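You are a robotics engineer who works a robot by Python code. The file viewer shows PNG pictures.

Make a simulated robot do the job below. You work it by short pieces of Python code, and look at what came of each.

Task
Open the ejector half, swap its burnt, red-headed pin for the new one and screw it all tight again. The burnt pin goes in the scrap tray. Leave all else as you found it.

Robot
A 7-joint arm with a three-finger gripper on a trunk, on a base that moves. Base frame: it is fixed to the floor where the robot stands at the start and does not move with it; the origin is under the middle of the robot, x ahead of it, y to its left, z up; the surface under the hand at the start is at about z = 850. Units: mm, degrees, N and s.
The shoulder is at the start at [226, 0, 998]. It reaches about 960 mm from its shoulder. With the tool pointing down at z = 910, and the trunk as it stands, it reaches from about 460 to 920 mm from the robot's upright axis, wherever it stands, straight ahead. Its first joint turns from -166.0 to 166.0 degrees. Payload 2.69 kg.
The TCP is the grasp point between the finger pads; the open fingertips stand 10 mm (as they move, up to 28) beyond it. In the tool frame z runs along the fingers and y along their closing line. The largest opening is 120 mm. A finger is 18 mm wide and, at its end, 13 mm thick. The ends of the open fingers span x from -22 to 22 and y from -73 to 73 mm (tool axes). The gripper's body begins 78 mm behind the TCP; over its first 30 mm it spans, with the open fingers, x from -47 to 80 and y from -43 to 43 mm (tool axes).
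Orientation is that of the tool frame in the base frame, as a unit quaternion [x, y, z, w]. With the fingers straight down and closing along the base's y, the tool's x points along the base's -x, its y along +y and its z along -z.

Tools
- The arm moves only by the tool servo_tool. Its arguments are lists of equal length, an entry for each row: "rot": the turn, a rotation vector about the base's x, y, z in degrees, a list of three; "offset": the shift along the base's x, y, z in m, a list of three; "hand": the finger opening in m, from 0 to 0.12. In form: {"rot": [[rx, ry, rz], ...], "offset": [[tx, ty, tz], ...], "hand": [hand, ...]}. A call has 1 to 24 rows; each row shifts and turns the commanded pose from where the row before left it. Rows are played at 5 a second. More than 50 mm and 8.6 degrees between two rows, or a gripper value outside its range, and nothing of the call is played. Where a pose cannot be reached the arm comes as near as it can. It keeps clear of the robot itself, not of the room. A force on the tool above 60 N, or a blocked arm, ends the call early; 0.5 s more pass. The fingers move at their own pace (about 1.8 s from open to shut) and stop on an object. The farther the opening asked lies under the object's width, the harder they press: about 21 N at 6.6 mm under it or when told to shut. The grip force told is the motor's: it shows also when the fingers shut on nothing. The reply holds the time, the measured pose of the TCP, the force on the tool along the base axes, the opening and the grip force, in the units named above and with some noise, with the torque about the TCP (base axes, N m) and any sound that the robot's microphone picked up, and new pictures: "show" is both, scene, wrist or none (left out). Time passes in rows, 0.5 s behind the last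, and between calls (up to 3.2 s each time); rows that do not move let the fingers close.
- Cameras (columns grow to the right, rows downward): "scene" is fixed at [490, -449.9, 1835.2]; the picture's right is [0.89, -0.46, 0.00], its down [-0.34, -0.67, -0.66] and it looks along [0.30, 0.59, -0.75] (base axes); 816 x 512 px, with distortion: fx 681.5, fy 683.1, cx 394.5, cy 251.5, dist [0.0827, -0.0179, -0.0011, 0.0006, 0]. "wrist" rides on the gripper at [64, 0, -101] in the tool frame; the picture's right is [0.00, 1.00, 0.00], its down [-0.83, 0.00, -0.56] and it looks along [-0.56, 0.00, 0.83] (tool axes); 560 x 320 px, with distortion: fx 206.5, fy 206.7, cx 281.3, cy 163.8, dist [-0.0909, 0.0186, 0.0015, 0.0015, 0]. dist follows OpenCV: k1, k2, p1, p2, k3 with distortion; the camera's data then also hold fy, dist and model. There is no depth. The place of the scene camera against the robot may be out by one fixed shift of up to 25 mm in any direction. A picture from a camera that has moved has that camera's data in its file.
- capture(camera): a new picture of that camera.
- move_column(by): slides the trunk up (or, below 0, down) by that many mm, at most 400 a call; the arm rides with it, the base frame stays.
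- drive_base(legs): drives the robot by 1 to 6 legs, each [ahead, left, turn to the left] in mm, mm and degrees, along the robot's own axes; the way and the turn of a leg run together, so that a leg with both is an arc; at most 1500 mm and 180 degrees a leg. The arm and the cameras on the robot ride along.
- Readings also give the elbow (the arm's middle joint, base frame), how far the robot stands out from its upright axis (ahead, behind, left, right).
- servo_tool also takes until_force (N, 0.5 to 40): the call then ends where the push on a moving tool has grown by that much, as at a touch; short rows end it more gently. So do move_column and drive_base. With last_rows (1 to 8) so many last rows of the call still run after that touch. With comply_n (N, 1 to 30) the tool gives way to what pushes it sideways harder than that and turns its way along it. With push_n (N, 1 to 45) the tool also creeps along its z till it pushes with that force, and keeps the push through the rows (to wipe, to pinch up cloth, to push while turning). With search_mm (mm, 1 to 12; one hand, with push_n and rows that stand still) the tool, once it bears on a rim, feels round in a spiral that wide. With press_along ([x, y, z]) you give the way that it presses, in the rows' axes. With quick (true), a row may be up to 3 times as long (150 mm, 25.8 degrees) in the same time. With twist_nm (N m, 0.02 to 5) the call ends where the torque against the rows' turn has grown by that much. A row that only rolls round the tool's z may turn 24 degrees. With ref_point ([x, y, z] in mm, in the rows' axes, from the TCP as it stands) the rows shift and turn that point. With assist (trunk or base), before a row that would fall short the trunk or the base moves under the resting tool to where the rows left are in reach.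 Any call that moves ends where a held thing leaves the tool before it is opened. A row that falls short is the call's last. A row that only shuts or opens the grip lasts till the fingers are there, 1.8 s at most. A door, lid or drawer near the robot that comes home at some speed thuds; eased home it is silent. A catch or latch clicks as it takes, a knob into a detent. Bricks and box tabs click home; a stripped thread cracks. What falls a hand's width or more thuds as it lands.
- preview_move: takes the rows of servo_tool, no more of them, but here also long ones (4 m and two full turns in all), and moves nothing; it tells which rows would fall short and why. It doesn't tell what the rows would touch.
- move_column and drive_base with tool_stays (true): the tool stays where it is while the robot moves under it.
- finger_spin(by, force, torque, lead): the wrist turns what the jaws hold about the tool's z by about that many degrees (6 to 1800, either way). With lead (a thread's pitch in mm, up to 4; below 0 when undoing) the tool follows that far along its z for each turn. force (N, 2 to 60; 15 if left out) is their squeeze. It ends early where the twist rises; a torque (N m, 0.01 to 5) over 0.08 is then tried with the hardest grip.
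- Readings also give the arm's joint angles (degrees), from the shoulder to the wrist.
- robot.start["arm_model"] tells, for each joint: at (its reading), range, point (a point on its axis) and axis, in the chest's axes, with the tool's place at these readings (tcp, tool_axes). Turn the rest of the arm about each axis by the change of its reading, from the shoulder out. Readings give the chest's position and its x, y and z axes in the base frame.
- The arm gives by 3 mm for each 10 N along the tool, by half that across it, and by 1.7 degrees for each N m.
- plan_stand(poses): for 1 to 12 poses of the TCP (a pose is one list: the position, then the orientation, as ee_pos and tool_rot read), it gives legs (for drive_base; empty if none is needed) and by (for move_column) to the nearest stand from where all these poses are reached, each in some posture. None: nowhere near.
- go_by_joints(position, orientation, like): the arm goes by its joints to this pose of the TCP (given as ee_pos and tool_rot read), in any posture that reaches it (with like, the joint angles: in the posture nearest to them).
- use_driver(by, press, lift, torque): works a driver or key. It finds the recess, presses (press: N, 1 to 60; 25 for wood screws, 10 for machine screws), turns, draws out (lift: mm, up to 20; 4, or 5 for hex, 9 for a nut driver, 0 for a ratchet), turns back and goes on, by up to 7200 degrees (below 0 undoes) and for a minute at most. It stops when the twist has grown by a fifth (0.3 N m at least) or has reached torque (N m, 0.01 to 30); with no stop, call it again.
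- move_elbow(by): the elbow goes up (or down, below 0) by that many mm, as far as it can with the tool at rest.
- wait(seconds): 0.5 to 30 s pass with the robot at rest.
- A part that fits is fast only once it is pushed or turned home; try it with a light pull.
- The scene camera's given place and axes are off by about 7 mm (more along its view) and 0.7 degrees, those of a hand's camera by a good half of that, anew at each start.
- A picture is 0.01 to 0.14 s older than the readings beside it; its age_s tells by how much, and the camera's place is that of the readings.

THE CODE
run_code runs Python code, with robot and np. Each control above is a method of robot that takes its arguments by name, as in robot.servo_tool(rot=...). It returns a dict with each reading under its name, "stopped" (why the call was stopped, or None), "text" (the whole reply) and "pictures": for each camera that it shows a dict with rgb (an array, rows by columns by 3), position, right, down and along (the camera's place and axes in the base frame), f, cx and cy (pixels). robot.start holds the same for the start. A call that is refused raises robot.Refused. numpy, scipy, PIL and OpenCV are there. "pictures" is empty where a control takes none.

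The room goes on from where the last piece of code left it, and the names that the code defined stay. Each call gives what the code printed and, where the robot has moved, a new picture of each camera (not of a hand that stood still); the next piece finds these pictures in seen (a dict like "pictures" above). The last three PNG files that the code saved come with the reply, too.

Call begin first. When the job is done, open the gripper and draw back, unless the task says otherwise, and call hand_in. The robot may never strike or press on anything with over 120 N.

Request:
begin()

```text
The code runs in /workdir/runs/start0.
t: 0.0
ee_pos: [598.4, 341.5, 1101.6]
tool_rot: [0.001, 1.0, 0.0, 0.0]
force: [-0.3, -0.4, -0.4]
ft_torque: [0.02, 0.02, 0.03]
finger_gap: 120.1
gripper_force: 0.1
joint angles: [1.5, 116.9, -68.4, 76.4, 113.7, -115.2, 85.6]
elbow: [542.8, 23.9, 1175.7]
trunk travel left (down, up): [-575.0, 38.0]
robot x, y, heading: [-4.8, 1.4, 0.1]
stands out: [646.0, 306.0, 423.0, 306.0]
chest position: [126.3, -0.4, 998.5]
chest axes: [[1.0, 0.0, 0.0], [0.0, 1.0, 0.0], [0.0, 0.0, 1.0]]
at 0 s; pictures: scene, wrist
```

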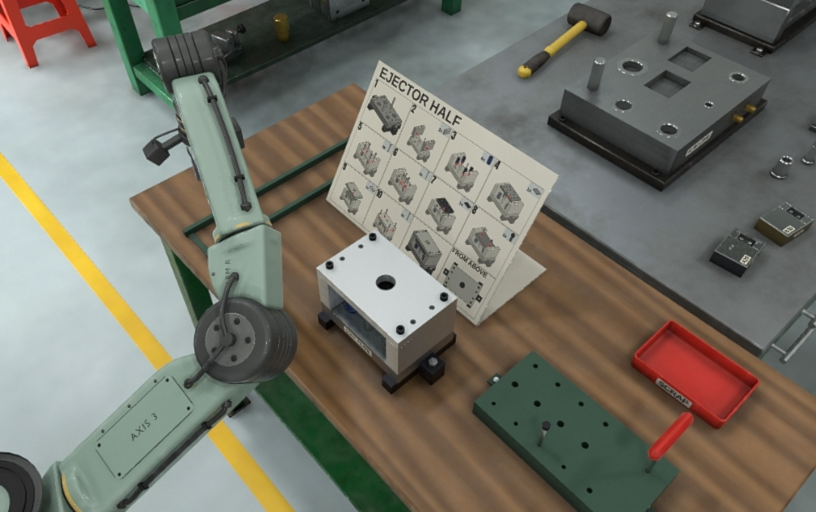

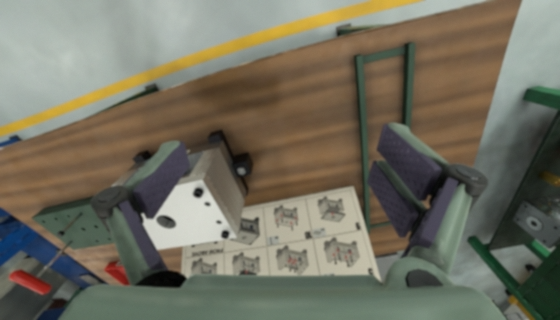

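```python
import cv2, json
from PIL import Image
for k,v in robot.start.items():
    if k!='pictures': print(k, ':', v)
for c,p in robot.start['pictures'].items():
    print(c, {k:v for k,v in p.items() if k!='rgb'})
def up(img, box, s, name):
    x0,y0,x1,y1=box
    im=Image.fromarray(img[y0:y1,x0:x1]).resize(((x1-x0)*s,(y1-y0)*s),Image.LANCZOS); im.save(name)
sc=robot.start['pictures']['scene']['rgb']
up(sc,(310,50,570,330),4,'a.png')
up(sc,(300,220,480,400),6,'b.png')
up(sc,(460,310,780,512),4,'c.png')
```

```text
stopped : None
text : t: 0.0
ee_pos: [598.4, 341.5, 1101.6]
tool_rot: [0.001, 1.0, 0.0, 0.0]
force: [-0.3, -0.4, -0.4]
ft_torque: [0.02, 0.02, 0.03]
finger_gap: 120.1
gripper_force: 0.1
joint angles: [1.5, 116.9, -68.4, 76.4, 113.7, -115.2, 85.6]
elbow: [542.8, 23.9, 1175.7]
trunk travel left (down, up): [-575.0, 38.0]
robot x, y, heading: [-4.8, 1.4, 0.1]
stands out: [646.0, 306.0, 423.0, 306.0]
chest position: [126.3, -0.4, 998.5]
chest axes: [[1.0, 0.0, 0.0], [0.0, 1.0, 0.0], [0.0, 0.0, 1.0]]
t : 0.0
ee_pos : [598.4, 341.5, 1101.6]
tool_rot : [0.001, 1.0, 0.0, 0.0]
force : [-0.3, -0.4, -0.4]
ft_torque : [0.02, 0.02, 0.03]
finger_gap : 120.1
gripper_force : 0.1
joint angles : [1.5, 116.9, -68.4, 76.4, 113.7, -115.2, 85.6]
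elbow : [542.8, 23.9, 1175.7]
trunk travel left (down, up) : [-575.0, 38.0]
robot x, y, heading : [-4.8, 1.4, 0.1]
stands out : [646.0, 306.0, 423.0, 306.0]
chest position : [126.3, -0.4, 998.5]
chest axes : [[1.0, 0.0, 0.0], [0.0, 1.0, 0.0], [0.0, 0.0, 1.0]]
arm_model : {'at': [1.46, 116.94, -68.4, 76.44, 113.68, -115.17, 85.57], 'range': [[-164.0, 164.0], [-66.0, 124.0], [-147.0, 147.0], [2.0, 147.0], [-164.0, 164.0], [-115.0, 115.0], [-172.0, 172.0]], 'point': [[100.0, 0.0, 100.0], [100.0, 0.0, 0.0], [196.2, -2.5, 48.9], [415.8, 24.8, 174.7], [455.6, 120.2, 236.5], [472.7, 341.1, 340.6], [472.7, 341.1, 270.6]], 'axis': [[0.0, 0.0, -1.0], [-0.0255, -0.9997, 0.0], [0.8912, -0.0227, 0.4531], [-0.4306, -0.3572, 0.8289], [0.0699, 0.9024, 0.4252], [0.997, -0.0772, 0.0], [0.0, 0.0, -1.0]], 'slides': [False, False, False, False, False, False, False], 'tcp': [472.7, 341.1, 105.2], 'tool_axes': [[-1.0, -0.0001, 0.0], [-0.0001, 1.0, 0.0], [0.0, 0.0, -1.0]]}
scene {'position': array([ 490. , -449.9, 1835.2]), 'right': array([ 0.8879, -0.46  ,  0.    ]), 'down': array([-0.3445, -0.665 , -0.6626]), 'along': array([ 0.3048,  0.5884, -0.7489]), 'f': 681.5, 'cx': 394.5, 'cy': 251.5, 'fy': 683.1, 'dist': array([ 0.0827, -0.0179, -0.0011,  0.0006,  0.    ]), 'model': 'radial', 'age_s': 0.044}
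wrist {'position': array([ 533.7,  341.5, 1205.7]), 'right': array([-4.8e-03,  1.0e+00, -3.0e-04]), 'down': array([0.8316, 0.0042, 0.5553]), 'along': array([ 0.5553,  0.0023, -0.8316]), 'f': 206.5, 'cx': 281.3, 'cy': 163.8, 'fy': 206.7, 'dist': array([-0.0909,  0.0186,  0.0015,  0.0015,  0.    ]), 'model': 'radial', 'age_s': 0.026}
at 0 s; pictures: a.png, b.png, c.png
```

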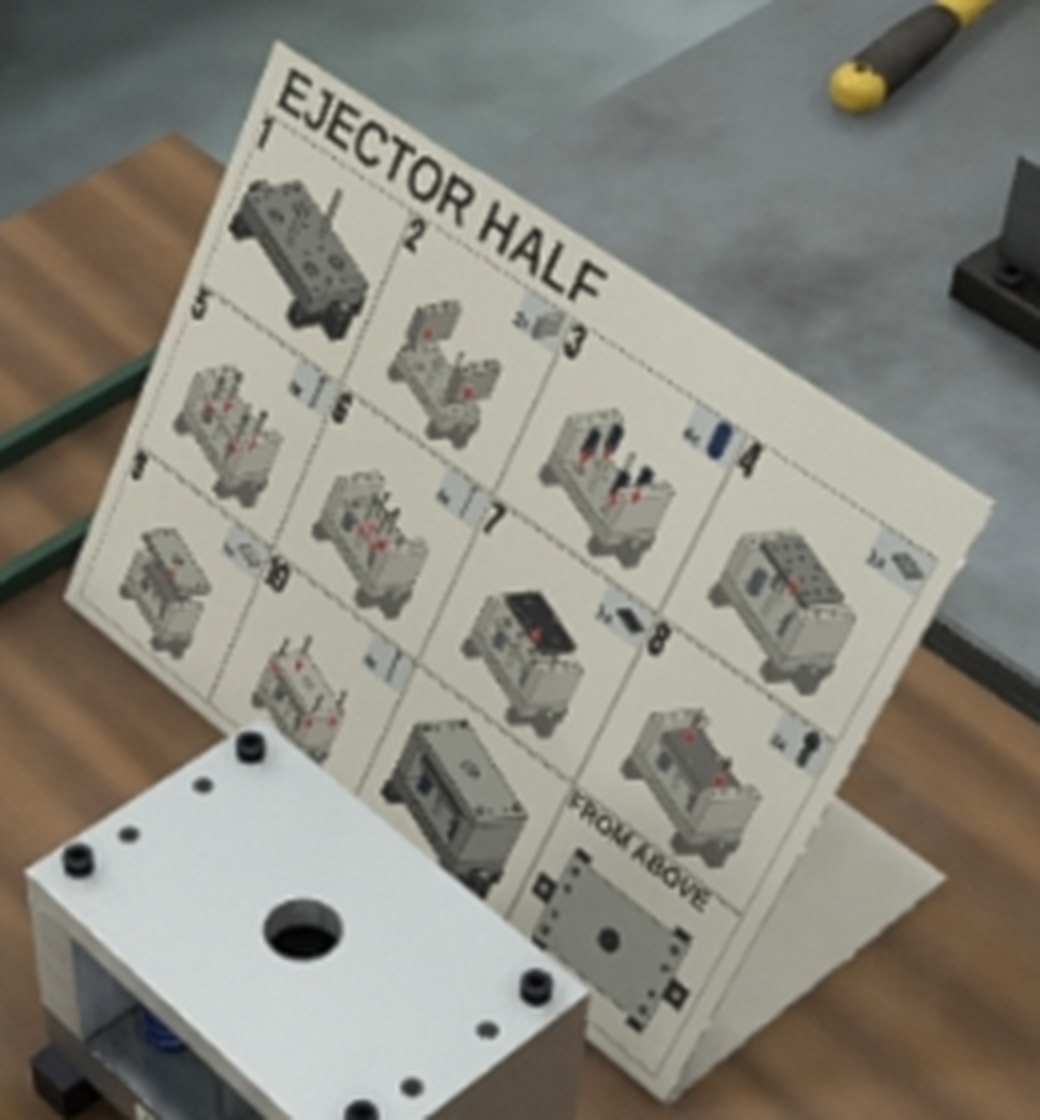

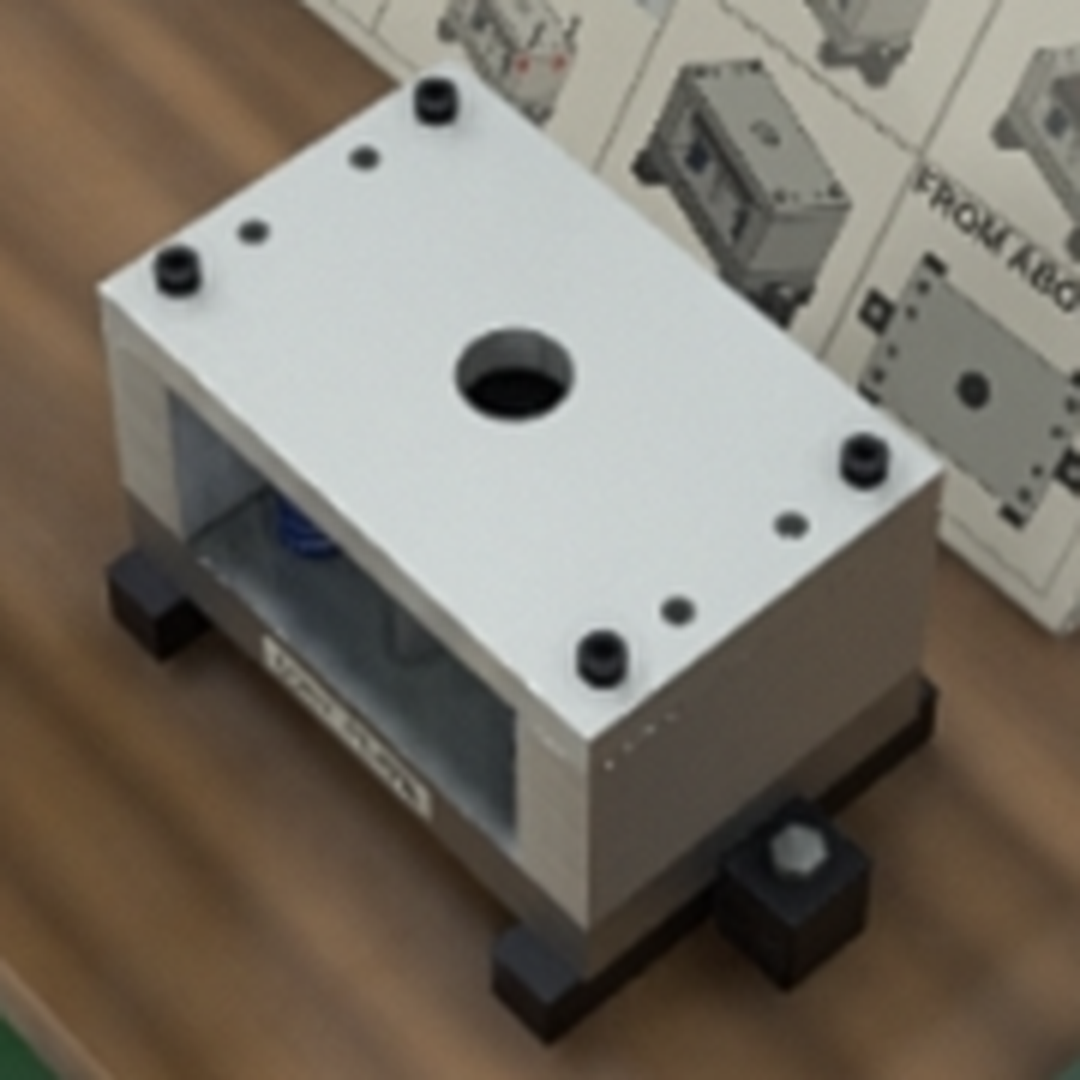

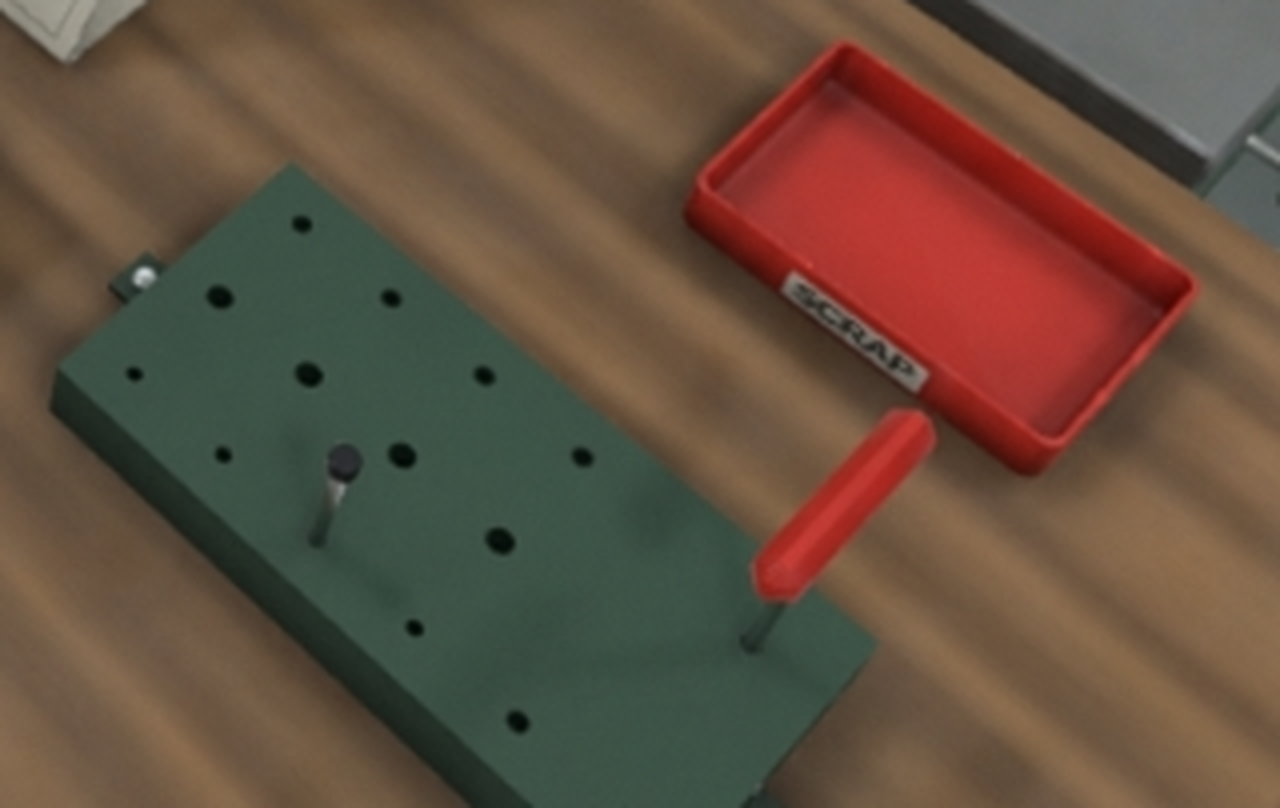

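```python
from scipy.spatial.transform import Rotation as R
np.set_printoptions(precision=2, suppress=True, linewidth=160)
def Kd(p):
    return np.array([[p['f'],0,p['cx']],[0,p.get('fy',p['f']),p['cy']],[0,0,1.]]), np.array(p['dist'],float)
def camR(p):
    M=np.array([p['right'],p['down'],p['along']],float).T
    U,S,Vt=np.linalg.svd(M); return U@Vt
def ray(p,uv):
    K,d=Kd(p)
    n=cv2.undistortPointsIter(np.array([[uv]],float),K,d,None,None,(3,100,1e-10))[0,0]
    v=camR(p)@np.array([n[0],n[1],1.]); return np.array(p['position'],float), v/np.linalg.norm(v)
def bp(p,uv,z):
    o,v=ray(p,uv); return o+v*(z-o[2])/v[2]
def proj(p,X):
    K,d=Kd(p); X=np.atleast_2d(np.array(X,float))
    Xc=(X-np.array(p['position']))@camR(p)
    return cv2.projectPoints(Xc,np.zeros(3),np.zeros(3),K,d)[0][:,0,:]
def tri(obs):
    A=np.zeros((3,3));b=np.zeros(3)
    for p,uv in obs:
        o,v=ray(p,uv); M=np.eye(3)-np.outer(v,v); A+=M;b+=M@o
    X=np.linalg.solve(A,b)
    return X,[np.round(proj(p,X)[0]-uv,1) for p,uv in obs]
S0=robot.start['pictures']['scene']; W0=robot.start['pictures']['wrist']
for n,uv,z in [('tableTL',(130,198),850),('tableTL2',(353,84),850),('tableR',(816,400),850),('tablefront',(410,510),850),('tablefront2',(290,380),850),('mouldfoot',(391,393),850),('mouldfoot2',(327,329),850),('foot3',(456,343),850),
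 ('rack c1',(473,413),850),('tray1',(632,367),850),('tray2',(718,428),850),('board1',(326,199),850),('board2',(477,325),850),('board3',(546,269),850),('frame',(184,233),860)]:
    print(n,bp(S0,uv,z))
for z in (940,950,960,970):
  print(z,[bp(S0,uv,z) for uv in [(316.5,268),(375,230),(457,298),(398,343)]])
print(tri([(S0,(385.5,282)),(W0,(166,221))]))
print(tri([(S0,(329.5,265)),(W0,(198,192))]))
print(tri([(S0,(372.5,237)),(W0,(226,234))]))
```

```text
tableTL [476.99 702.53 850.  ]
tableTL2 [1051.84  855.57  850.  ]
tableR [1337.33 -259.34  850.  ]
tablefront [ 683.3  -124.93  850.  ]
tablefront2 [608.06 152.68 850.  ]
mouldfoot [744.78  54.35 850.  ]
mouldfoot2 [702.75 217.88 850.  ]
foot3 [888.41  88.89 850.  ]
rack c1 [844.37 -36.99 850.  ]
tray1 [1123.6   -84.66  850.  ]
tray2 [1167.02 -228.1   850.  ]
board1 [831.68 517.65 850.  ]
board2 [940.56 104.37 850.  ]
board3 [1123.57  154.14  850.  ]
frame [545.66 546.73 860.  ]
940 [array([718.15, 281.45, 940.  ]), array([846.86, 315.44, 940.  ]), array([898.94, 114.96, 940.  ]), array([771.36,  81.32, 940.  ])]
950 [array([715.6 , 273.28, 950.  ]), array([842.88, 306.89, 950.  ]), array([894.37, 108.65, 950.  ]), array([768.21,  75.39, 950.  ])]
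960 [array([713.05, 265.11, 960.  ]), array([838.89, 298.34, 960.  ]), array([889.81, 102.34, 960.  ]), array([765.07,  69.45, 960.  ])]
970 [array([710.5 , 256.94, 970.  ]), array([834.91, 289.79, 970.  ]), array([885.24,  96.03, 970.  ]), array([761.93,  63.52, 970.  ])]
(array([788.34, 159.25, 993.16]), [array([-0.7,  1.2]), array([0.5, 1.3])])
(array([722.41, 229.04, 997.26]), [array([-0.8,  1.2]), array([0.6, 1.6])])
(array([812.43, 253.67, 995.92]), [array([-0.3,  0.8]), array([0.4, 0.9])])
at 0 s; pictures: none, as the robot has not moved
```

```python
import time
AM=robot.start['arm_model']
_at=np.array(AM['at']);_pt=np.array(AM['point']);_ax=np.array(AM['axis']);_ax/=np.linalg.norm(_ax,axis=1)[:,None];_rg=np.array(AM['range'])
def fk(q):
    Rm=np.eye(3);t=np.zeros(3);pts=[]
    for i in range(7):
        pts.append(Rm@_pt[i]+t)
        Ri=R.from_rotvec(_ax[i]*np.radians(q[i]-_at[i])).as_matrix()
        ti=_pt[i]-Ri@_pt[i]
        t=Rm@ti+t;Rm=Rm@Ri
    return Rm@np.array(AM['tcp'])+t, Rm@np.array(AM['tool_axes']).T, pts
from scipy.optimize import minimize
# max height for tool down at horizontal distance d from the shoulder
for d in (250,300,350,400,450,500,550,600,650):
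    best=None
    for q0 in (_at,[0,120,-120,60,120,-100,0],[30,110,-100,80,100,-100,0]):
        r=minimize(lambda q:-fk(q)[0][2]/100,q0,bounds=_rg,method='SLSQP',constraints=[{'type':'eq','fun':lambda q:np.r_[(np.hypot(fk(q)[0][0]-100,fk(q)[0][1])-d)/100,fk(q)[1][:2,2]]}],options={'maxiter':300,'ftol':1e-9})
        if r.success and (best is None or r.fun<best.fun): best=r
    if best is not None: print(d,-best.fun*100+1036,best.x)
print([m for m in dir(robot) if not m.startswith('_')])
```

```text
250 1202.9823468950476 [   2.06  124.    -38.94  109.39  144.9  -115.     85.57]
300 1198.4999363683235 [ -29.22  124.    -45.94  104.13  138.9  -115.     -0.  ]
350 1193.7806746965023 [  22.65  124.    -52.61   97.82  133.38 -115.      0.  ]
400 1188.9204207595233 [  24.29  124.    -59.05   90.38  128.32 -115.      0.  ]
450 1183.9428116247634 [ -21.19  124.    -65.44   81.6   123.7  -115.     -0.  ]
500 1178.7759212887236 [  26.99  124.    -72.09   71.07  119.5  -115.     -0.  ]
550 1173.1672042009814 [ -14.84  124.    -79.75   57.85  115.83 -115.     -0.  ]
600 1166.196702522395 [  30.43  124.    -91.5    38.75  113.89 -115.      0.  ]
650 1118.1591751649953 [  -0.03  118.98 -120.46   11.2   125.06 -112.91    0.  ]
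['Refused', 'start']
at 0 s; pictures: none, as the robot has not moved
```

```python
ST={'r':robot.start}
def upd(r):
    ST['r']=r; return r
def pos(): return np.array(ST['r']['ee_pos'],float)
def rot(): return R.from_quat(ST['r']['tool_rot'])
RD=R.from_quat([0,1,0,0])
def Rt(yaw,pitch=0,roll=0):
    # pitch>0: fingers swing forward (away from camera side)
    return R.from_euler('z',yaw,degrees=True)*R.from_euler('y',-pitch,degrees=True)*R.from_euler('x',roll,degrees=True)*RD
def brief(r=None):
    r=r or ST['r']
    e=(R.from_quat(r['tool_rot'])*RD.inv()).as_euler('ZYX',degrees=True)
    print('t',r['t'],'pos',r['ee_pos'],'ypr',np.round(e,1),'F',r['force'],'T',r['ft_torque'],'gap',r['finger_gap'],'gf',r['gripper_force'],'q',r['joint angles'],'stop',r['stopped'])
def extra(r):
    keys=('t:','ee_pos','tool_rot','force:','ft_torque','finger_gap','gripper_force','joint angles','elbow:','trunk travel','robot x','stands out','chest ')
    s=[l for l in r['text'].split('\n') if not l.startswith(keys)]
    if s: print('   >>',' | '.join(s))
HAND={'h':0.12}
def rows_to(p,Rg=None,step=40,astep=8,p0=None,R0=None):
    p0=pos() if p0 is None else p0; R0=rot() if R0 is None else R0
    d=np.array(p,float)-p0
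    rv=np.zeros(3) if Rg is None else (Rg*R0.inv()).as_rotvec(degrees=True)
    n=int(max(1,np.ceil(np.linalg.norm(d)/step),np.ceil(np.linalg.norm(rv)/astep)))
    return [list(rv/n)]*n,[list(d/n/1000)]*n
def servo(ro,of,h=None,**kw):
    if h is not None: HAND['h']=h
    r=robot.servo_tool(rot=[[float(a) for a in x] for x in ro],offset=[[float(a) for a in x] for x in of],hand=[float(HAND['h'])]*len(ro),**kw)
    return upd(r)
def go(p,Rg=None,h=None,step=40,astep=8,v=True,**kw):
    ro,of=rows_to(p,Rg,step,astep)
    while ro:
        r=servo(ro[:24],of[:24],h,**kw); ro=ro[24:];of=of[24:]
        if r['stopped']: break
    if v: brief(); extra(r)
    return r
def prev(p,Rg=None):
    d=np.array(p,float)-pos(); rv=np.zeros(3) if Rg is None else (Rg*rot().inv()).as_rotvec(degrees=True)
    r=robot.preview_move(rot=[[float(a) for a in rv]],offset=[[float(a) for a in d/1000]],hand=[HAND['h']]); print(r['text']); return r
def cap(c='wrist'):
    r=robot.capture(camera=c); return r['pictures'][c]
r=upd(robot.move_column(by=35)); print(r['text'])
r=upd(robot.drive_base(legs=[[0,0,14.5],[235,-60,0]])); print(r['text'])
```

```text
t: 1.0
ee_pos: [599.2, 340.3, 1138.6]
tool_rot: [0.001, 1.0, 0.0, 0.0]
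force: [-0.4, 0.2, -0.2]
ft_torque: [-0.01, 0.0, 0.01]
finger_gap: 120.1
gripper_force: 0.1
joint angles: [1.4, 117.0, -68.3, 76.3, 113.7, -115.3, 85.5]
elbow: [542.6, 22.4, 1208.1]
trunk travel left (down, up): [-610.0, 3.0]
robot x, y, heading: [-4.8, 1.4, 0.1]
stands out: [646.0, 306.0, 423.0, 306.0]
chest position: [125.5, -0.0, 1031.0]
chest axes: [[1.0, 0.0, -0.0002], [0.0, 1.0, 0.0], [0.0002, 0.0, 1.0]]
t: 3.9
ee_pos: [739.4, 476.0, 1137.3]
tool_rot: [-0.123, 0.992, 0.0, 0.0]
force: [0.4, -0.3, -1.2]
ft_torque: [-0.02, 0.01, 0.0]
finger_gap: 120.1
gripper_force: 0.1
joint angles: [1.4, 117.0, -68.3, 76.3, 113.7, -115.3, 85.5]
elbow: [762.1, 156.3, 1210.0]
trunk travel left (down, up): [-609.0, 4.0]
robot x, y, heading: [241.7, -0.3, 14.0]
stands out: [646.0, 306.0, 423.0, 306.0]
chest position: [363.9, 31.5, 1030.9]
chest axes: [[0.9699, 0.2433, -0.0002], [-0.2433, 0.9699, 0.0001], [0.0002, 0.0, 1.0]]
at 4 s; pictures: scene, wrist
```

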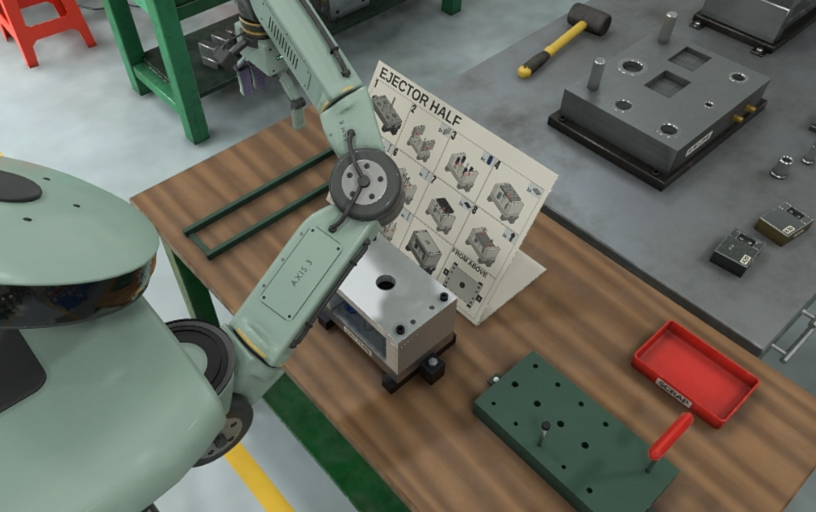

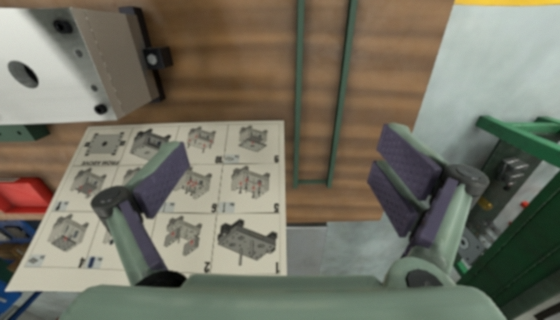

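```python
W1=seen['wrist'];S1=seen['scene']
TH=np.radians(14.3); cU=np.array([np.cos(TH),np.sin(TH),0]); cV=np.array([-np.sin(TH),np.cos(TH),0])
def U(u,v,z): return u*cU+v*cV+np.array([0,0,z])
def toU(X): X=np.array(X,float); return np.array([X@cU,X@cV,X[2]])
for n,a,b in [('board TL',(380,60),(287,285)),('board TR',(558,176),(8,289)),('board BL',(326,199),(284,121)),('board BR',(477,325),(89,127)),('hole',(385.5,282),(23,74)),('scr',(329.5,265),(64,26)),('scr',(372.5,237),(101,109))]:
    X,e=tri([(S0,a),(W1,b)]); print(n,toU(X),e)
def show(p,name,s=3,box=None,flip=True):
    img=p['rgb'] if isinstance(p,dict) else p
    if box is not None: img=img[box[1]:box[3],box[0]:box[2]]
    im=Image.fromarray(img).resize((img.shape[1]*s,img.shape[0]*s),Image.BICUBIC)
    if flip: im=im.rotate(180)
    im.save(name)
show(W1,'a.png',4,(0,100,320,300))
```

```text
board TL [1083.54  292.63 1102.17] [array([-0.1,  5.5]), array([2.7, 6.9])]
board TR [1080.68 -133.41 1113.73] [array([-0.3,  0.7]), array([-0.2,  0.8])]
board BL [924.56 285.76 861.72] [array([-0.9,  0.6]), array([-0.2,  1.1])]
board BR [ 932.31 -133.61  855.22] [array([-0.7,  0.6]), array([-0. ,  0.8])]
hole [804.12 -38.29 991.46] [array([-1.1,  0.8]), array([0.1, 1.9])]
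scr [757.9   46.85 994.75] [array([-1.3,  0.7]), array([0.1, 2.5])]
scr [849.78  46.64 994.92] [array([-0.9,  0.8]), array([-0.1,  1.6])]
at 4 s; pictures: a.png
```

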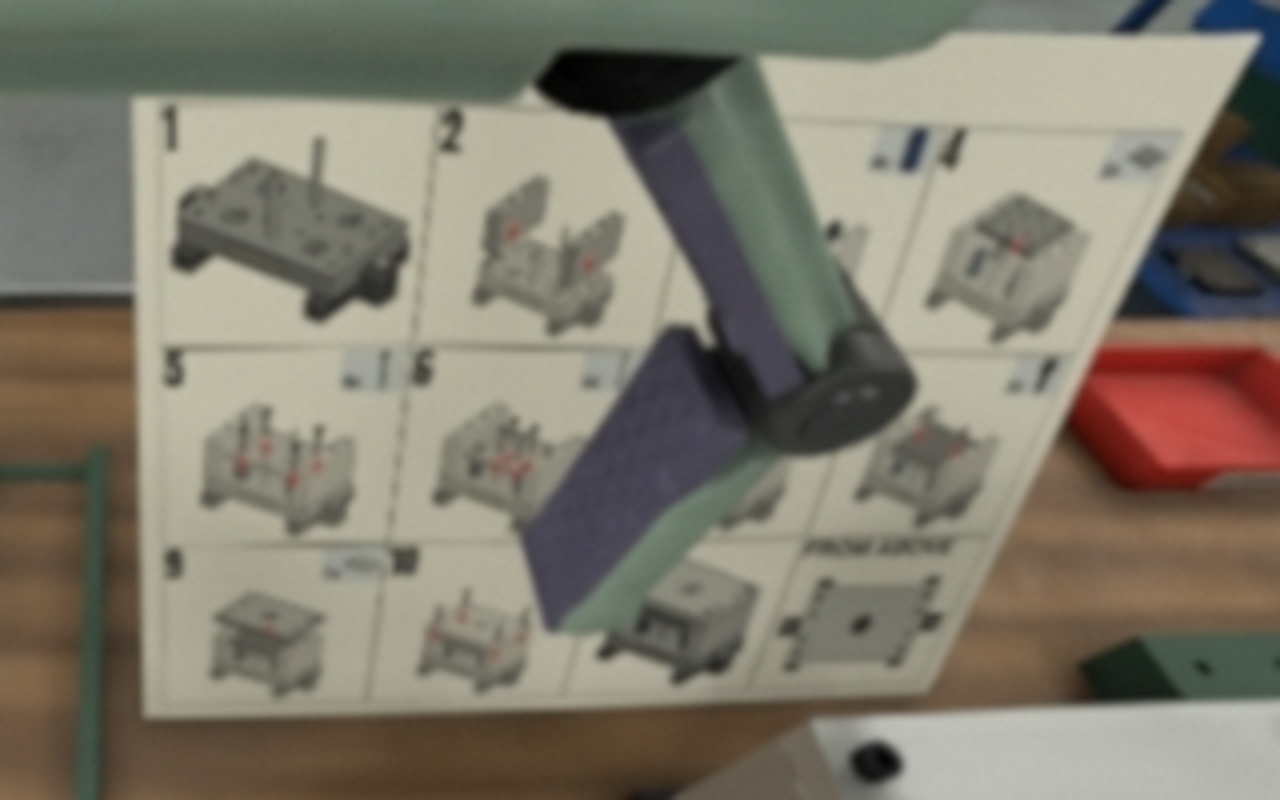

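```python
r=upd(robot.drive_base(legs=[[-400,0,0]])); brief(); print(toU(pos()))
# mirrored posture for a target straight ahead
base=np.array([*ST['r']['robot x, y, heading'][:2],0]); print(toU(base))
from scipy.optimize import least_squares
def chest():
    return np.array(ST['r']['chest position']), np.array(ST['r']['chest axes']).T
def ik(p,Rg,q0):
    c,A=chest(); pl=A.T@(np.array(p)-c); Rl=A.T@Rg.as_matrix()
    def f(q):
        a,b,_=fk(q); return np.r_[(a-pl),R.from_matrix(b@Rl.T).as_rotvec()*300,(q-np.array(q0))*0.002]
    s=least_squares(f,np.clip(q0,_rg[:,0]+.01,_rg[:,1]-.01),bounds=(_rg[:,0],_rg[:,1]))
    return s.x,np.linalg.norm(s.fun[:6])
tp=U(toU(base)[0]+600,toU(base)[1]+100,1020)
q,e=ik(tp,Rt(14.3),[-50,115,55,90,-120,-105,0]); print(q,e, fk(q)[2][3])
```

```text
t 6.5 pos [345.7, 378.0, 1138.1] ypr [14.1  0.   0. ] F [0.5, -0.1, -0.4] T [-0.04, 0.03, 0.04] gap 120.1 gf 0.1 q [1.4, 117.0, -68.3, 76.2, 113.6, -115.3, 85.5] stop None
[ 428.35  280.9  1138.1 ]
[-173.78  -58.69    0.  ]
[ -79.76  112.78   67.59  115.29 -120.38  -98.75  -42.65] 6.49932474366318e-05 [190.29 315.7  151.84]
at 7 s; pictures: scene, wrist
```

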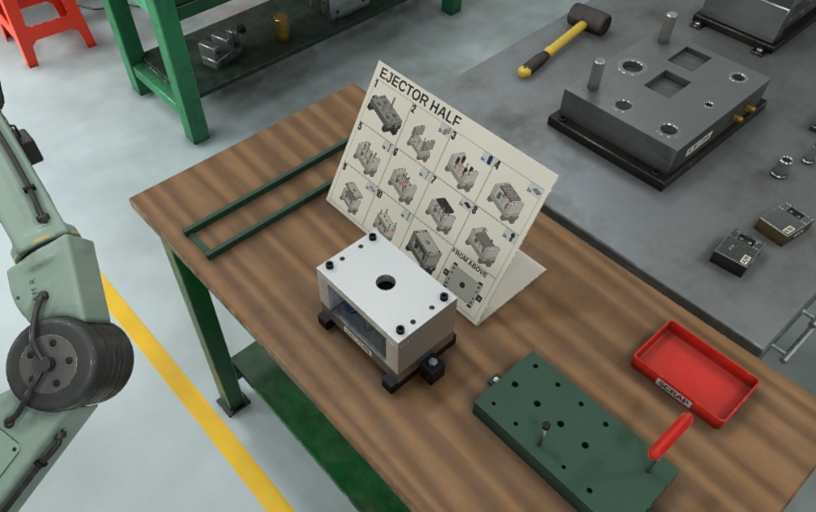

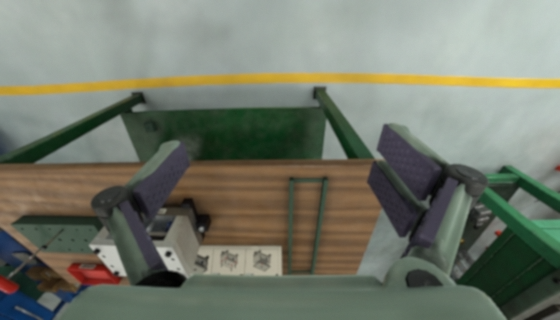

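```python
def avgcap(c,n=6):
    ps=[cap(c) for i in range(n)]
    p=dict(ps[0]); p['rgb']=np.clip(np.mean([x['rgb'].astype(float) for x in ps],0)+.5,0,255).astype(np.uint8)
    for k in ('position','right','down','along'): p[k]=np.mean([x[k] for x in ps],0)
    return p
SREF=avgcap('scene',8)
go(U(400,0,1000),Rt(14.3))
tp=U(400,-40,980)
q,e=ik(tp,Rt(14.3),[-60,110,55,110,-120,-95,-40]); print(q,e)
try:
    r=upd(robot.go_by_joints(position=[float(a) for a in tp],orientation=[float(a) for a in Rt(14.3).as_quat()],like=[float(a) for a in q])); print(r['text'])
except robot.Refused as ex: print('refused',ex)
```

```text
t 8.7 pos [389.4, 99.5, 996.3] ypr [14.3 -0.   0.1] F [0.8, 0.4, -0.2] T [0.02, -0.01, 0.02] gap 120.1 gf 0.0 q [55.9, 105.1, -64.3, 123.0, 117.2, -102.0, 73.5] stop None
   >> joints allow a turn about the tool's z of: [110.0, -250.0]
[ -72.36  109.78   68.06  125.81 -118.82  -95.01  -58.76] 2.9251700626401718e-05
refused it found no way there; nothing moved
at 9 s; pictures: scene, wrist
```

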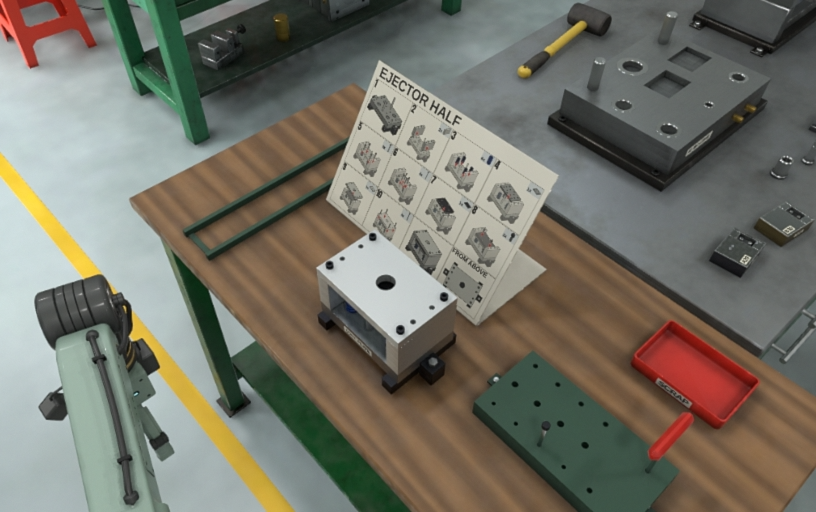

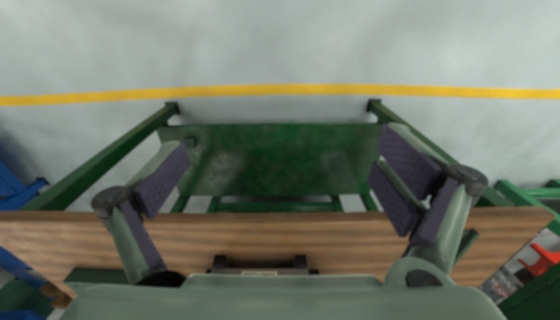

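```python
def fkw(q):
    c,A=chest(); a,b,pts=fk(q); return A@a+c, R.from_matrix(A@b), [A@x+c for x in pts]
qa=np.array(ST['r']['joint angles'])
way=[qa,np.array([40,112,-45,120,110,-55,60]),np.array([20,118,-20,115,60,-10,40]),np.array([-20,118,20,115,-60,-10,-40]),np.array([-45,112,45,120,-110,-55,-55]),q]
for a,b in zip(way[:-1],way[1:]):
    for s in (0,.5):
        p,Rr,pts=fkw(a+(b-a)*s); print(toU(p),toU(pts[5]),toU(pts[3]),Rr.apply([0,0,1]))
print(ST['r']['robot x, y, heading'])
```

```text
[403.17  -0.94 996.99] [ 403.23   -1.29 1232.39] [ 273.17 -326.25 1141.34] [-0.  0. -1.]
[ 415.76  152.39 1094.02] [ 357.48   44.29 1294.85] [ 299.93 -288.97 1166.68] [ 0.13  0.51 -0.85]
[ 348.91  275.69 1240.3 ] [ 296.65   74.48 1350.75] [ 318.99 -249.12 1190.8 ] [ 0.    0.88 -0.47]
[ 224.16  308.68 1453.92] [ 217.15   77.26 1411.41] [ 335.69 -200.16 1211.93] [-0.21  0.96  0.18]
[  28.36  203.09 1591.23] [ 142.22   46.15 1457.75] [ 342.85 -151.81 1231.11] [-0.63  0.53  0.57]
[ -70.56  -58.58 1649.97] [  89.99  -59.06 1477.81] [ 356.21  -59.83 1233.  ] [-0.66 -0.17  0.73]
[  26.88 -320.84 1591.32] [ 141.63 -164.57 1457.79] [ 343.38   32.23 1231.13] [-0.31 -0.76  0.57]
[ 238.03 -419.92 1454.05] [ 222.23 -188.94 1411.47] [ 330.13   92.77 1211.96] [ 0.31 -0.93  0.18]
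[ 375.29 -368.56 1240.42] [ 306.76 -172.28 1350.82] [ 302.62  152.06 1190.83] [ 0.49 -0.74 -0.47]
[ 441.79 -215.96 1084.61] [ 366.8  -119.54 1285.84] [ 252.12  206.53 1179.39] [ 0.41 -0.32 -0.85]
[-150.6, -100.7, 14.3]
at 9 s; pictures: none, as the robot has not moved
```

```python
tp=U(440,-59,600)
q,e=ik(tp,Rt(14.3),[0,20,0,100,0,-105,0]); print(q,e,[toU(x) for x in fkw(q)[2]])
prev(tp,Rt(14.3))
go(tp,Rt(14.3)); print(toU(ST['r']['elbow']))
```

```text
[  73.91   26.6   -89.03  117.72   29.6  -115.     28.36] 0.0002540165993065797 [array([  54.92,  -58.96, 1132.79]), array([  54.91,  -58.96, 1032.79]), array([  68.12, -105.44,  936.26]), array([ 133.22, -204.75,  711.11]), array([ 244.76, -164.37,  731.96]), array([440.  , -58.99, 835.4 ]), array([440.  , -58.99, 765.4 ])]
every row is in reach
t 11.9 pos [440.2, 52.3, 604.0] ypr [14.3  0.   0. ] F [-0.9, -0.4, -0.2] T [0.05, 0.0, -0.01] gap 120.1 gf 0.0 q [60.8, 78.2, -114.2, 118.0, 67.6, -75.0, 62.7] stop None
   >> joints allow a turn about the tool's z of: [140.0, -240.0]
[ 250.21 -350.77  945.  ]
at 12 s; pictures: scene, wrist
```

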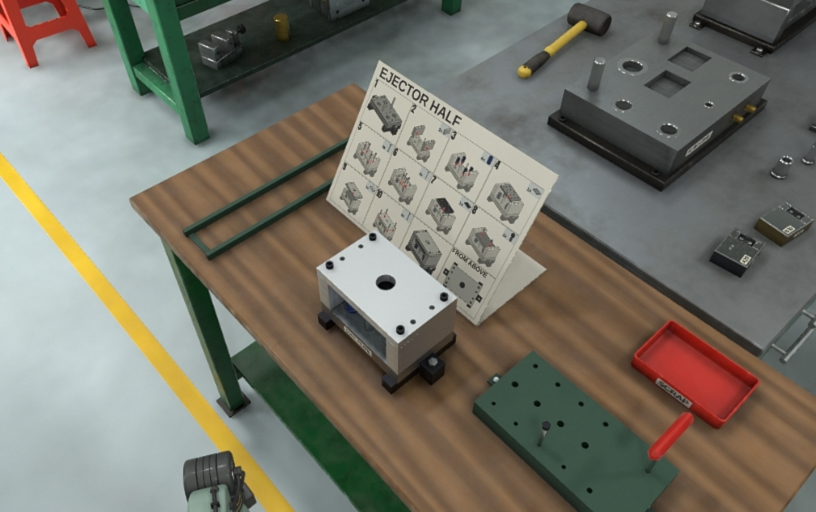

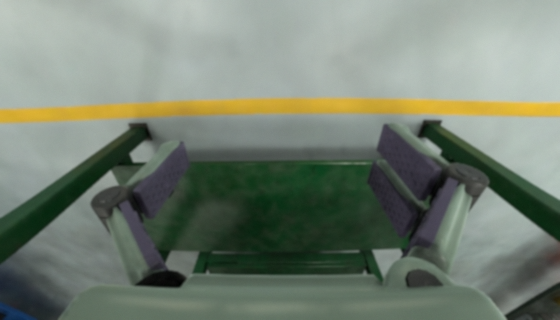

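```python
tp=U(500,-59,580); Rg=Rt(14.3,15)
q,e=ik(tp,Rg,[0,10,0,100,0,-100,0]); print(q,e,[toU(x) for x in fkw(q)[2]])
go(tp,Rg)
r=upd(robot.move_elbow(by=-300)); print(r['text']); print(toU(ST['r']['elbow']))
```

```text
[  -0.08    2.03   -0.08  115.21    0.   -102.25    0.  ] 1.884563628084956e-05 [array([  54.81,  -58.94, 1132.49]), array([  54.81,  -58.94, 1032.49]), array([ 58.64, -59.  , 924.61]), array([102.93, -58.99, 673.94]), array([221.45, -59.  , 695.27]), array([439.08, -59.  , 807.33]), array([457.2 , -59.  , 739.71])]
t 13.3 pos [499.0, 64.8, 579.1] ypr [ 14.5 -14.9  -0.3] F [0.1, 0.9, 0.2] T [0.01, 0.0, 0.04] gap 120.1 gf 0.0 q [60.6, 75.2, -117.0, 115.2, 49.6, -66.9, 66.7] stop None
   >> joints allow a turn about the tool's z of: [160.0, -270.0]
t: 15.7
ee_pos: [497.2, 64.4, 578.7]
tool_rot: [-0.126, 0.984, 0.015, 0.128]
force: [0.3, 0.3, 0.1]
ft_torque: [0.01, 0.03, 0.01]
finger_gap: 120.1
gripper_force: 0.1
joint angles: [77.3, 12.3, -84.8, 115.3, 10.1, -101.2, 11.8]
elbow: [133.6, -100.6, 682.7]
out of reach, approached as far as the arm can: row 1
trunk travel left (down, up): [-609.0, 4.0]
robot x, y, heading: [-150.6, -100.8, 14.3]
stands out: [694.0, 306.0, 306.0, 306.0]
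chest position: [-30.7, -67.5, 1031.8]
chest axes: [[0.9697, 0.2442, 0.0], [-0.2442, 0.9697, 0.0], [0.0, 0.0, 1.0]]
[ 104.61 -130.48  682.7 ]
at 16 s; pictures: scene, wrist
```

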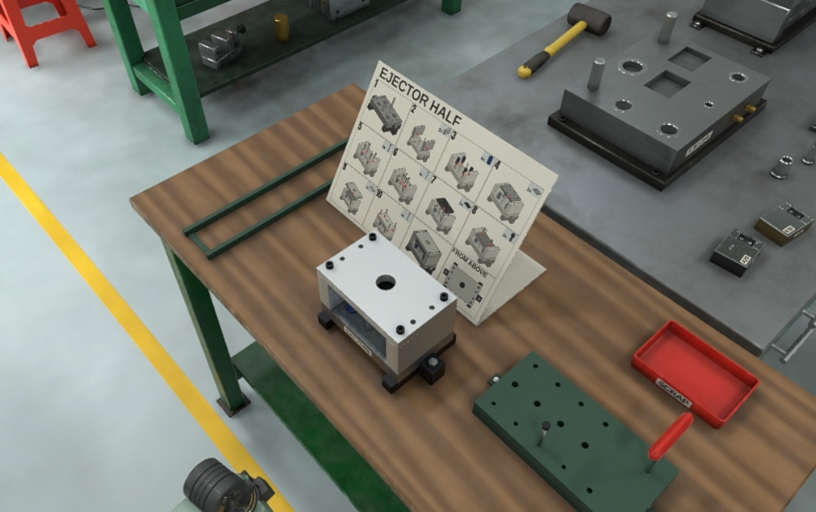

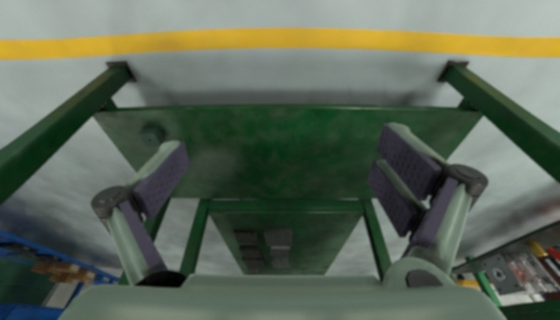

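```python
r=upd(robot.drive_base(legs=[[-70,0,0]])); brief()
qa=np.array(ST['r']['joint angles']); qm=qa*np.array([-1,1,-1,1,-1,1,-1])
for s in (0,.25,.5,.75,1):
    p,Rr,pts=fkw(qa+(qm-qa)*s); print(toU(p),toU(pts[5]),toU(pts[3]))
try:
    r=upd(robot.go_by_joints(position=[float(a) for a in pos()],orientation=[float(a) for a in rot().as_quat()],like=[float(a) for a in qm])); print(r['text'])
except robot.Refused as ex: print('refused',ex)
```

```text
t 17.0 pos [430.7, 48.4, 580.2] ypr [ 14.6 -14.9  -0.3] F [0.1, 0.8, 1.3] T [-0.02, 0.0, 0.01] gap 120.1 gf 0.0 q [77.3, 12.4, -85.0, 115.3, 10.0, -101.1, 12.0] stop None
[429.02 -59.24 580.06] [367.76 -58.43 807.34] [  36.09 -129.34  681.78]
[487.68 -68.81 643.93] [394.1  -62.42 859.83] [  79.34 -104.4   686.73]
[507.95 -60.07 670.6 ] [402.45 -59.79 881.04] [ 96.16 -58.93 688.73]
[487.79 -51.21 643.92] [394.17 -57.1  859.83] [ 79.65 -13.34 686.73]
[429.12 -60.39 580.05] [367.85 -60.88 807.34] [ 36.58  11.89 681.79]
t: 22.8
ee_pos: [431.0, 48.9, 580.5]
tool_rot: [-0.125, 0.983, 0.015, 0.131]
force: [0.4, -0.5, 0.1]
ft_torque: [0.0, -0.02, 0.0]
finger_gap: 120.1
gripper_force: 0.1
joint angles: [-77.4, 13.3, 85.3, 115.3, -10.9, -101.0, -13.5]
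elbow: [32.4, 25.4, 685.5]
trunk travel left (down, up): [-609.0, 4.0]
robot x, y, heading: [-219.9, -114.4, 14.0]
stands out: [695.0, 306.0, 306.0, 306.0]
chest position: [-98.0, -85.1, 1032.4]
chest axes: [[0.9697, 0.2442, 0.0], [-0.2442, 0.9697, -0.0001], [0.0, 0.0001, 1.0]]
at 23 s; pictures: scene, wrist
```

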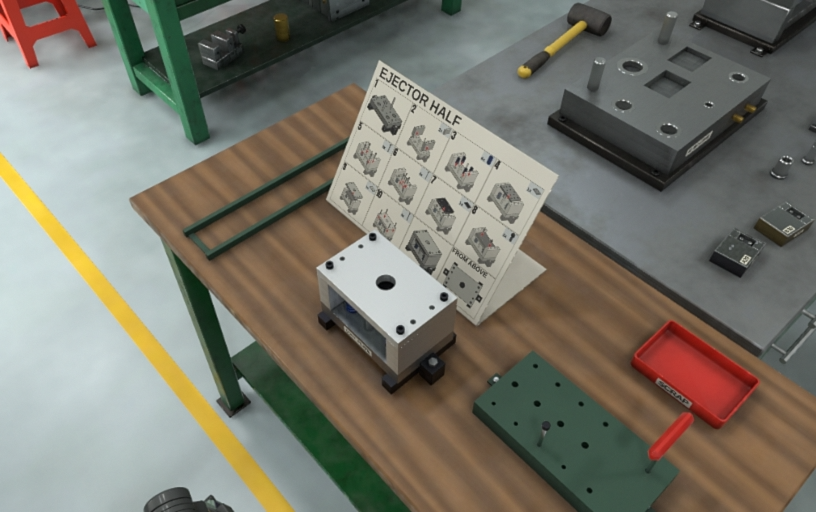

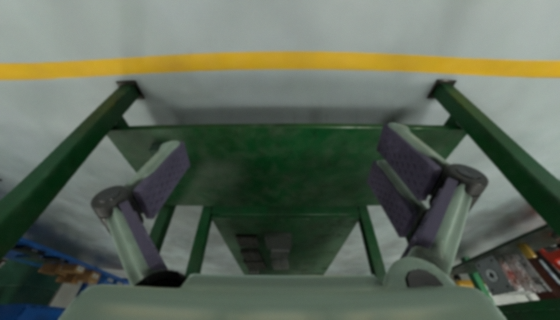

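```python
r=upd(robot.move_elbow(by=270)); brief(); extra(r)
go(U(330,-59,1100),Rt(14.3)); print(toU(ST['r']['elbow']))
b=toU([*ST['r']['robot x, y, heading'][:2],0]); print(b)
r=upd(robot.drive_base(legs=[[float(215-b[0]),float(-80-b[1]),0]])); print(r['text']); print(toU(pos()))
```

```text
t 25.3 pos [431.2, 48.3, 580.3] ypr [ 14.6 -15.   -0.3] F [-0.4, 0.6, -0.8] T [-0.01, 0.0, 0.02] gap 120.1 gf 0.0 q [-58.3, 80.0, 119.6, 115.2, -52.0, -62.6, -70.8] stop None
t 28.5 pos [335.6, 23.5, 1098.5] ypr [14.3 -0.2 -0.3] F [1.4, 0.9, -0.7] T [-0.04, 0.02, -0.01] gap 120.1 gf 0.1 q [-67.7, 117.1, 56.7, 112.4, -129.3, -105.9, -58.9] stop None
   >> joints allow a turn about the tool's z of: [230.0, -10.0]
[ 130.42  216.5  1214.6 ]
[-241.34  -56.54    0.  ]
t: 31.3
ee_pos: [786.2, 121.4, 1099.9]
tool_rot: [-0.128, 0.992, -0.002, 0.001]
force: [-0.7, 0.2, 0.8]
ft_torque: [-0.01, 0.0, 0.0]
finger_gap: 120.1
gripper_force: 0.1
joint angles: [-67.6, 117.1, 56.8, 112.4, -129.2, -105.9, -58.9]
elbow: [521.0, 341.1, 1212.0]
trunk travel left (down, up): [-609.0, 4.0]
robot x, y, heading: [234.8, -22.4, 15.1]
stands out: [621.0, 306.0, 348.0, 306.0]
chest position: [354.4, 8.6, 1031.2]
chest axes: [[0.9674, 0.2533, 0.0004], [-0.2533, 0.9674, -0.0001], [-0.0004, 0.0, 1.0]]
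[ 791.83  -76.55 1099.9 ]
at 31 s; pictures: scene, wrist
```

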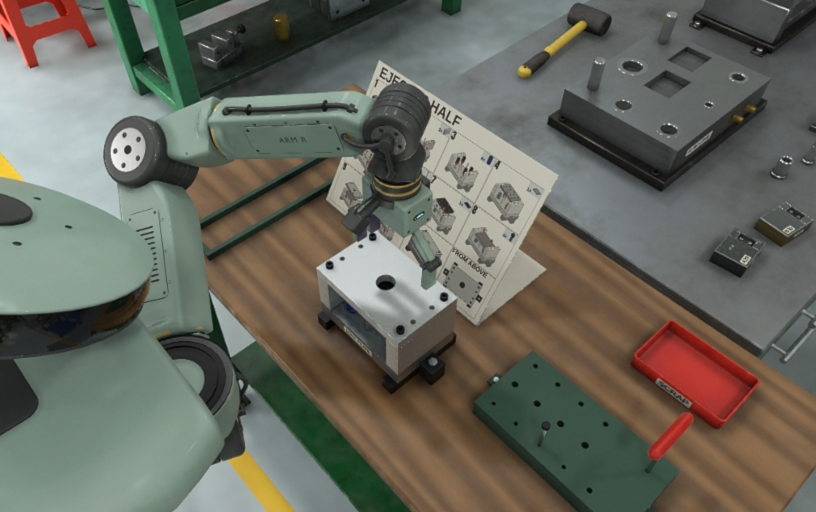

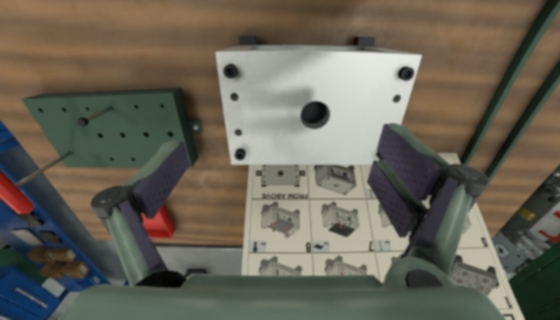

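```python
def look(n=4):
    rs=[robot.capture(camera='wrist') for i in range(n)]
    ps=[x['pictures']['wrist'] for x in rs]
    p=dict(ps[0]); p['rgb']=np.clip(np.mean([x['rgb'].astype(float) for x in ps],0)+.5,0,255).astype(np.uint8)
    for k in ('position','right','down','along'): p[k]=np.mean([x[k] for x in ps],0)
    if 'ee_pos' in rs[0]:
        p['ee']=np.mean([x['ee_pos'] for x in rs],0); p['q']=R.from_quat([x['tool_rot'] for x in rs]).mean()
    else:
        p['ee']=pos(); p['q']=rot()
    return p
r=robot.capture(camera='wrist'); print(r['text'], r.keys())
V=[]
for (u,v,z,yaw) in [(803,-40,1060,14.3),(790,-100,1045,14.3),(790,20,1045,14.3),(803,-40,1060,-30),(803,-40,1070,-76),(803,-40,1060,-120),(803,-40,1060,-166),(815,20,1045,-166),(815,-100,1045,-166)]:
    r=go(U(u,v,z),Rt(yaw)); 
    if r['stopped']: break
    upd(robot.wait(seconds=0.5)); V.append(look())
def sheet(ps,name,cols=3,s=1):
    ims=[p['rgb'] if isinstance(p,dict) else p for p in ps]
    while len(ims)%cols: ims.append(np.zeros_like(ims[0]))
    im=np.vstack([np.hstack(ims[i:i+cols]) for i in range(0,len(ims),cols)])
    Image.fromarray(im).resize((im.shape[1]*s,im.shape[0]*s),Image.BICUBIC).save(name)
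sheet(V,'a.png')
```

```text
taken dict_keys(['stopped', 'text', 'taken', 'pictures'])
t 32.7 pos [785.8, 159.7, 1059.9] ypr [14.4 -0.1 -0.1] F [0.4, 0.1, 0.8] T [0.02, -0.07, 0.0] gap 120.1 gf 0.0 q [-71.2, 111.4, 59.6, 115.7, -123.6, -105.3, -54.8] stop None
   >> joints allow a turn about the tool's z of: [230.0, -20.0]
t 34.1 pos [790.3, 97.8, 1044.6] ypr [14.4  0.2  0.5] F [-0.4, 1.4, -0.2] T [-0.01, 0.02, -0.05] gap 120.1 gf 0.1 q [-64.7, 114.7, 61.8, 119.2, -125.4, -100.4, -63.6] stop None
   >> joints allow a turn about the tool's z of: [240.0, -30.0]
t 35.8 pos [759.9, 215.0, 1043.6] ypr [14.2  0.  -0.2] F [0.2, -0.2, -1.3] T [0.0, -0.02, 0.01] gap 120.1 gf 0.0 q [-79.9, 107.9, 60.1, 117.5, -120.9, -106.0, -46.5] stop None
   >> joints allow a turn about the tool's z of: [220.0, -20.0]
t 37.9 pos [789.4, 158.8, 1061.2] ypr [-30.3  -0.   -0.1] F [0.1, 0.6, -0.1] T [-0.03, 0.01, -0.02] gap 120.1 gf 0.1 q [-68.3, 108.3, 58.2, 114.9, -121.6, -108.8, -12.4] stop None
   >> joints allow a turn about the tool's z of: [180.0, -40.0]
t 40.0 pos [788.5, 159.9, 1070.7] ypr [-76.2   0.   -0.2] F [0.1, 0.1, 0.3] T [0.02, 0.02, 0.01] gap 120.1 gf 0.0 q [-68.1, 108.8, 57.4, 113.7, -122.4, -109.8, 33.7] stop None
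   >> joints allow a turn about the tool's z of: [140.0, -40.0]
t 42.0 pos [788.2, 160.7, 1059.0] ypr [-120.2   -0.1    0.2] F [-0.6, -0.8, 0.3] T [-0.03, 0.04, 0.04] gap 120.1 gf 0.1 q [-69.2, 108.5, 58.5, 115.5, -121.8, -107.9, 78.0] stop None
   >> joints allow a turn about the tool's z of: [90.0, -40.0]
t 44.0 pos [789.5, 159.8, 1060.0] ypr [-166.2    0.1    0. ] F [-0.5, 0.9, -0.5] T [-0.02, 0.01, -0.01] gap 120.1 gf 0.0 q [-69.3, 109.4, 58.7, 115.2, -122.1, -107.5, 124.6] stop None
   >> joints allow a turn about the tool's z of: [50.0, -30.0]
t 45.3 pos [783.4, 220.3, 1045.5] ypr [-166.2    0.1    0.1] F [0.1, -0.2, -0.4] T [0.0, -0.01, 0.02] gap 120.1 gf 0.0 q [-76.2, 108.1, 61.8, 113.4, -119.0, -106.6, 134.7] stop None
   >> joints allow a turn about the tool's z of: [40.0, -30.0]
t 46.8 pos [815.1, 103.8, 1043.9] ypr [-165.6   -0.2   -0.1] F [0.0, -0.5, 0.1] T [-0.01, -0.04, -0.02] gap 120.1 gf 0.1 q [-62.5, 115.0, 64.5, 115.3, -124.0, -100.2, 118.8] stop None
   >> joints allow a turn about the tool's z of: [60.0, -290.0]
at 47 s; pictures: scene, wrist, a.png
```

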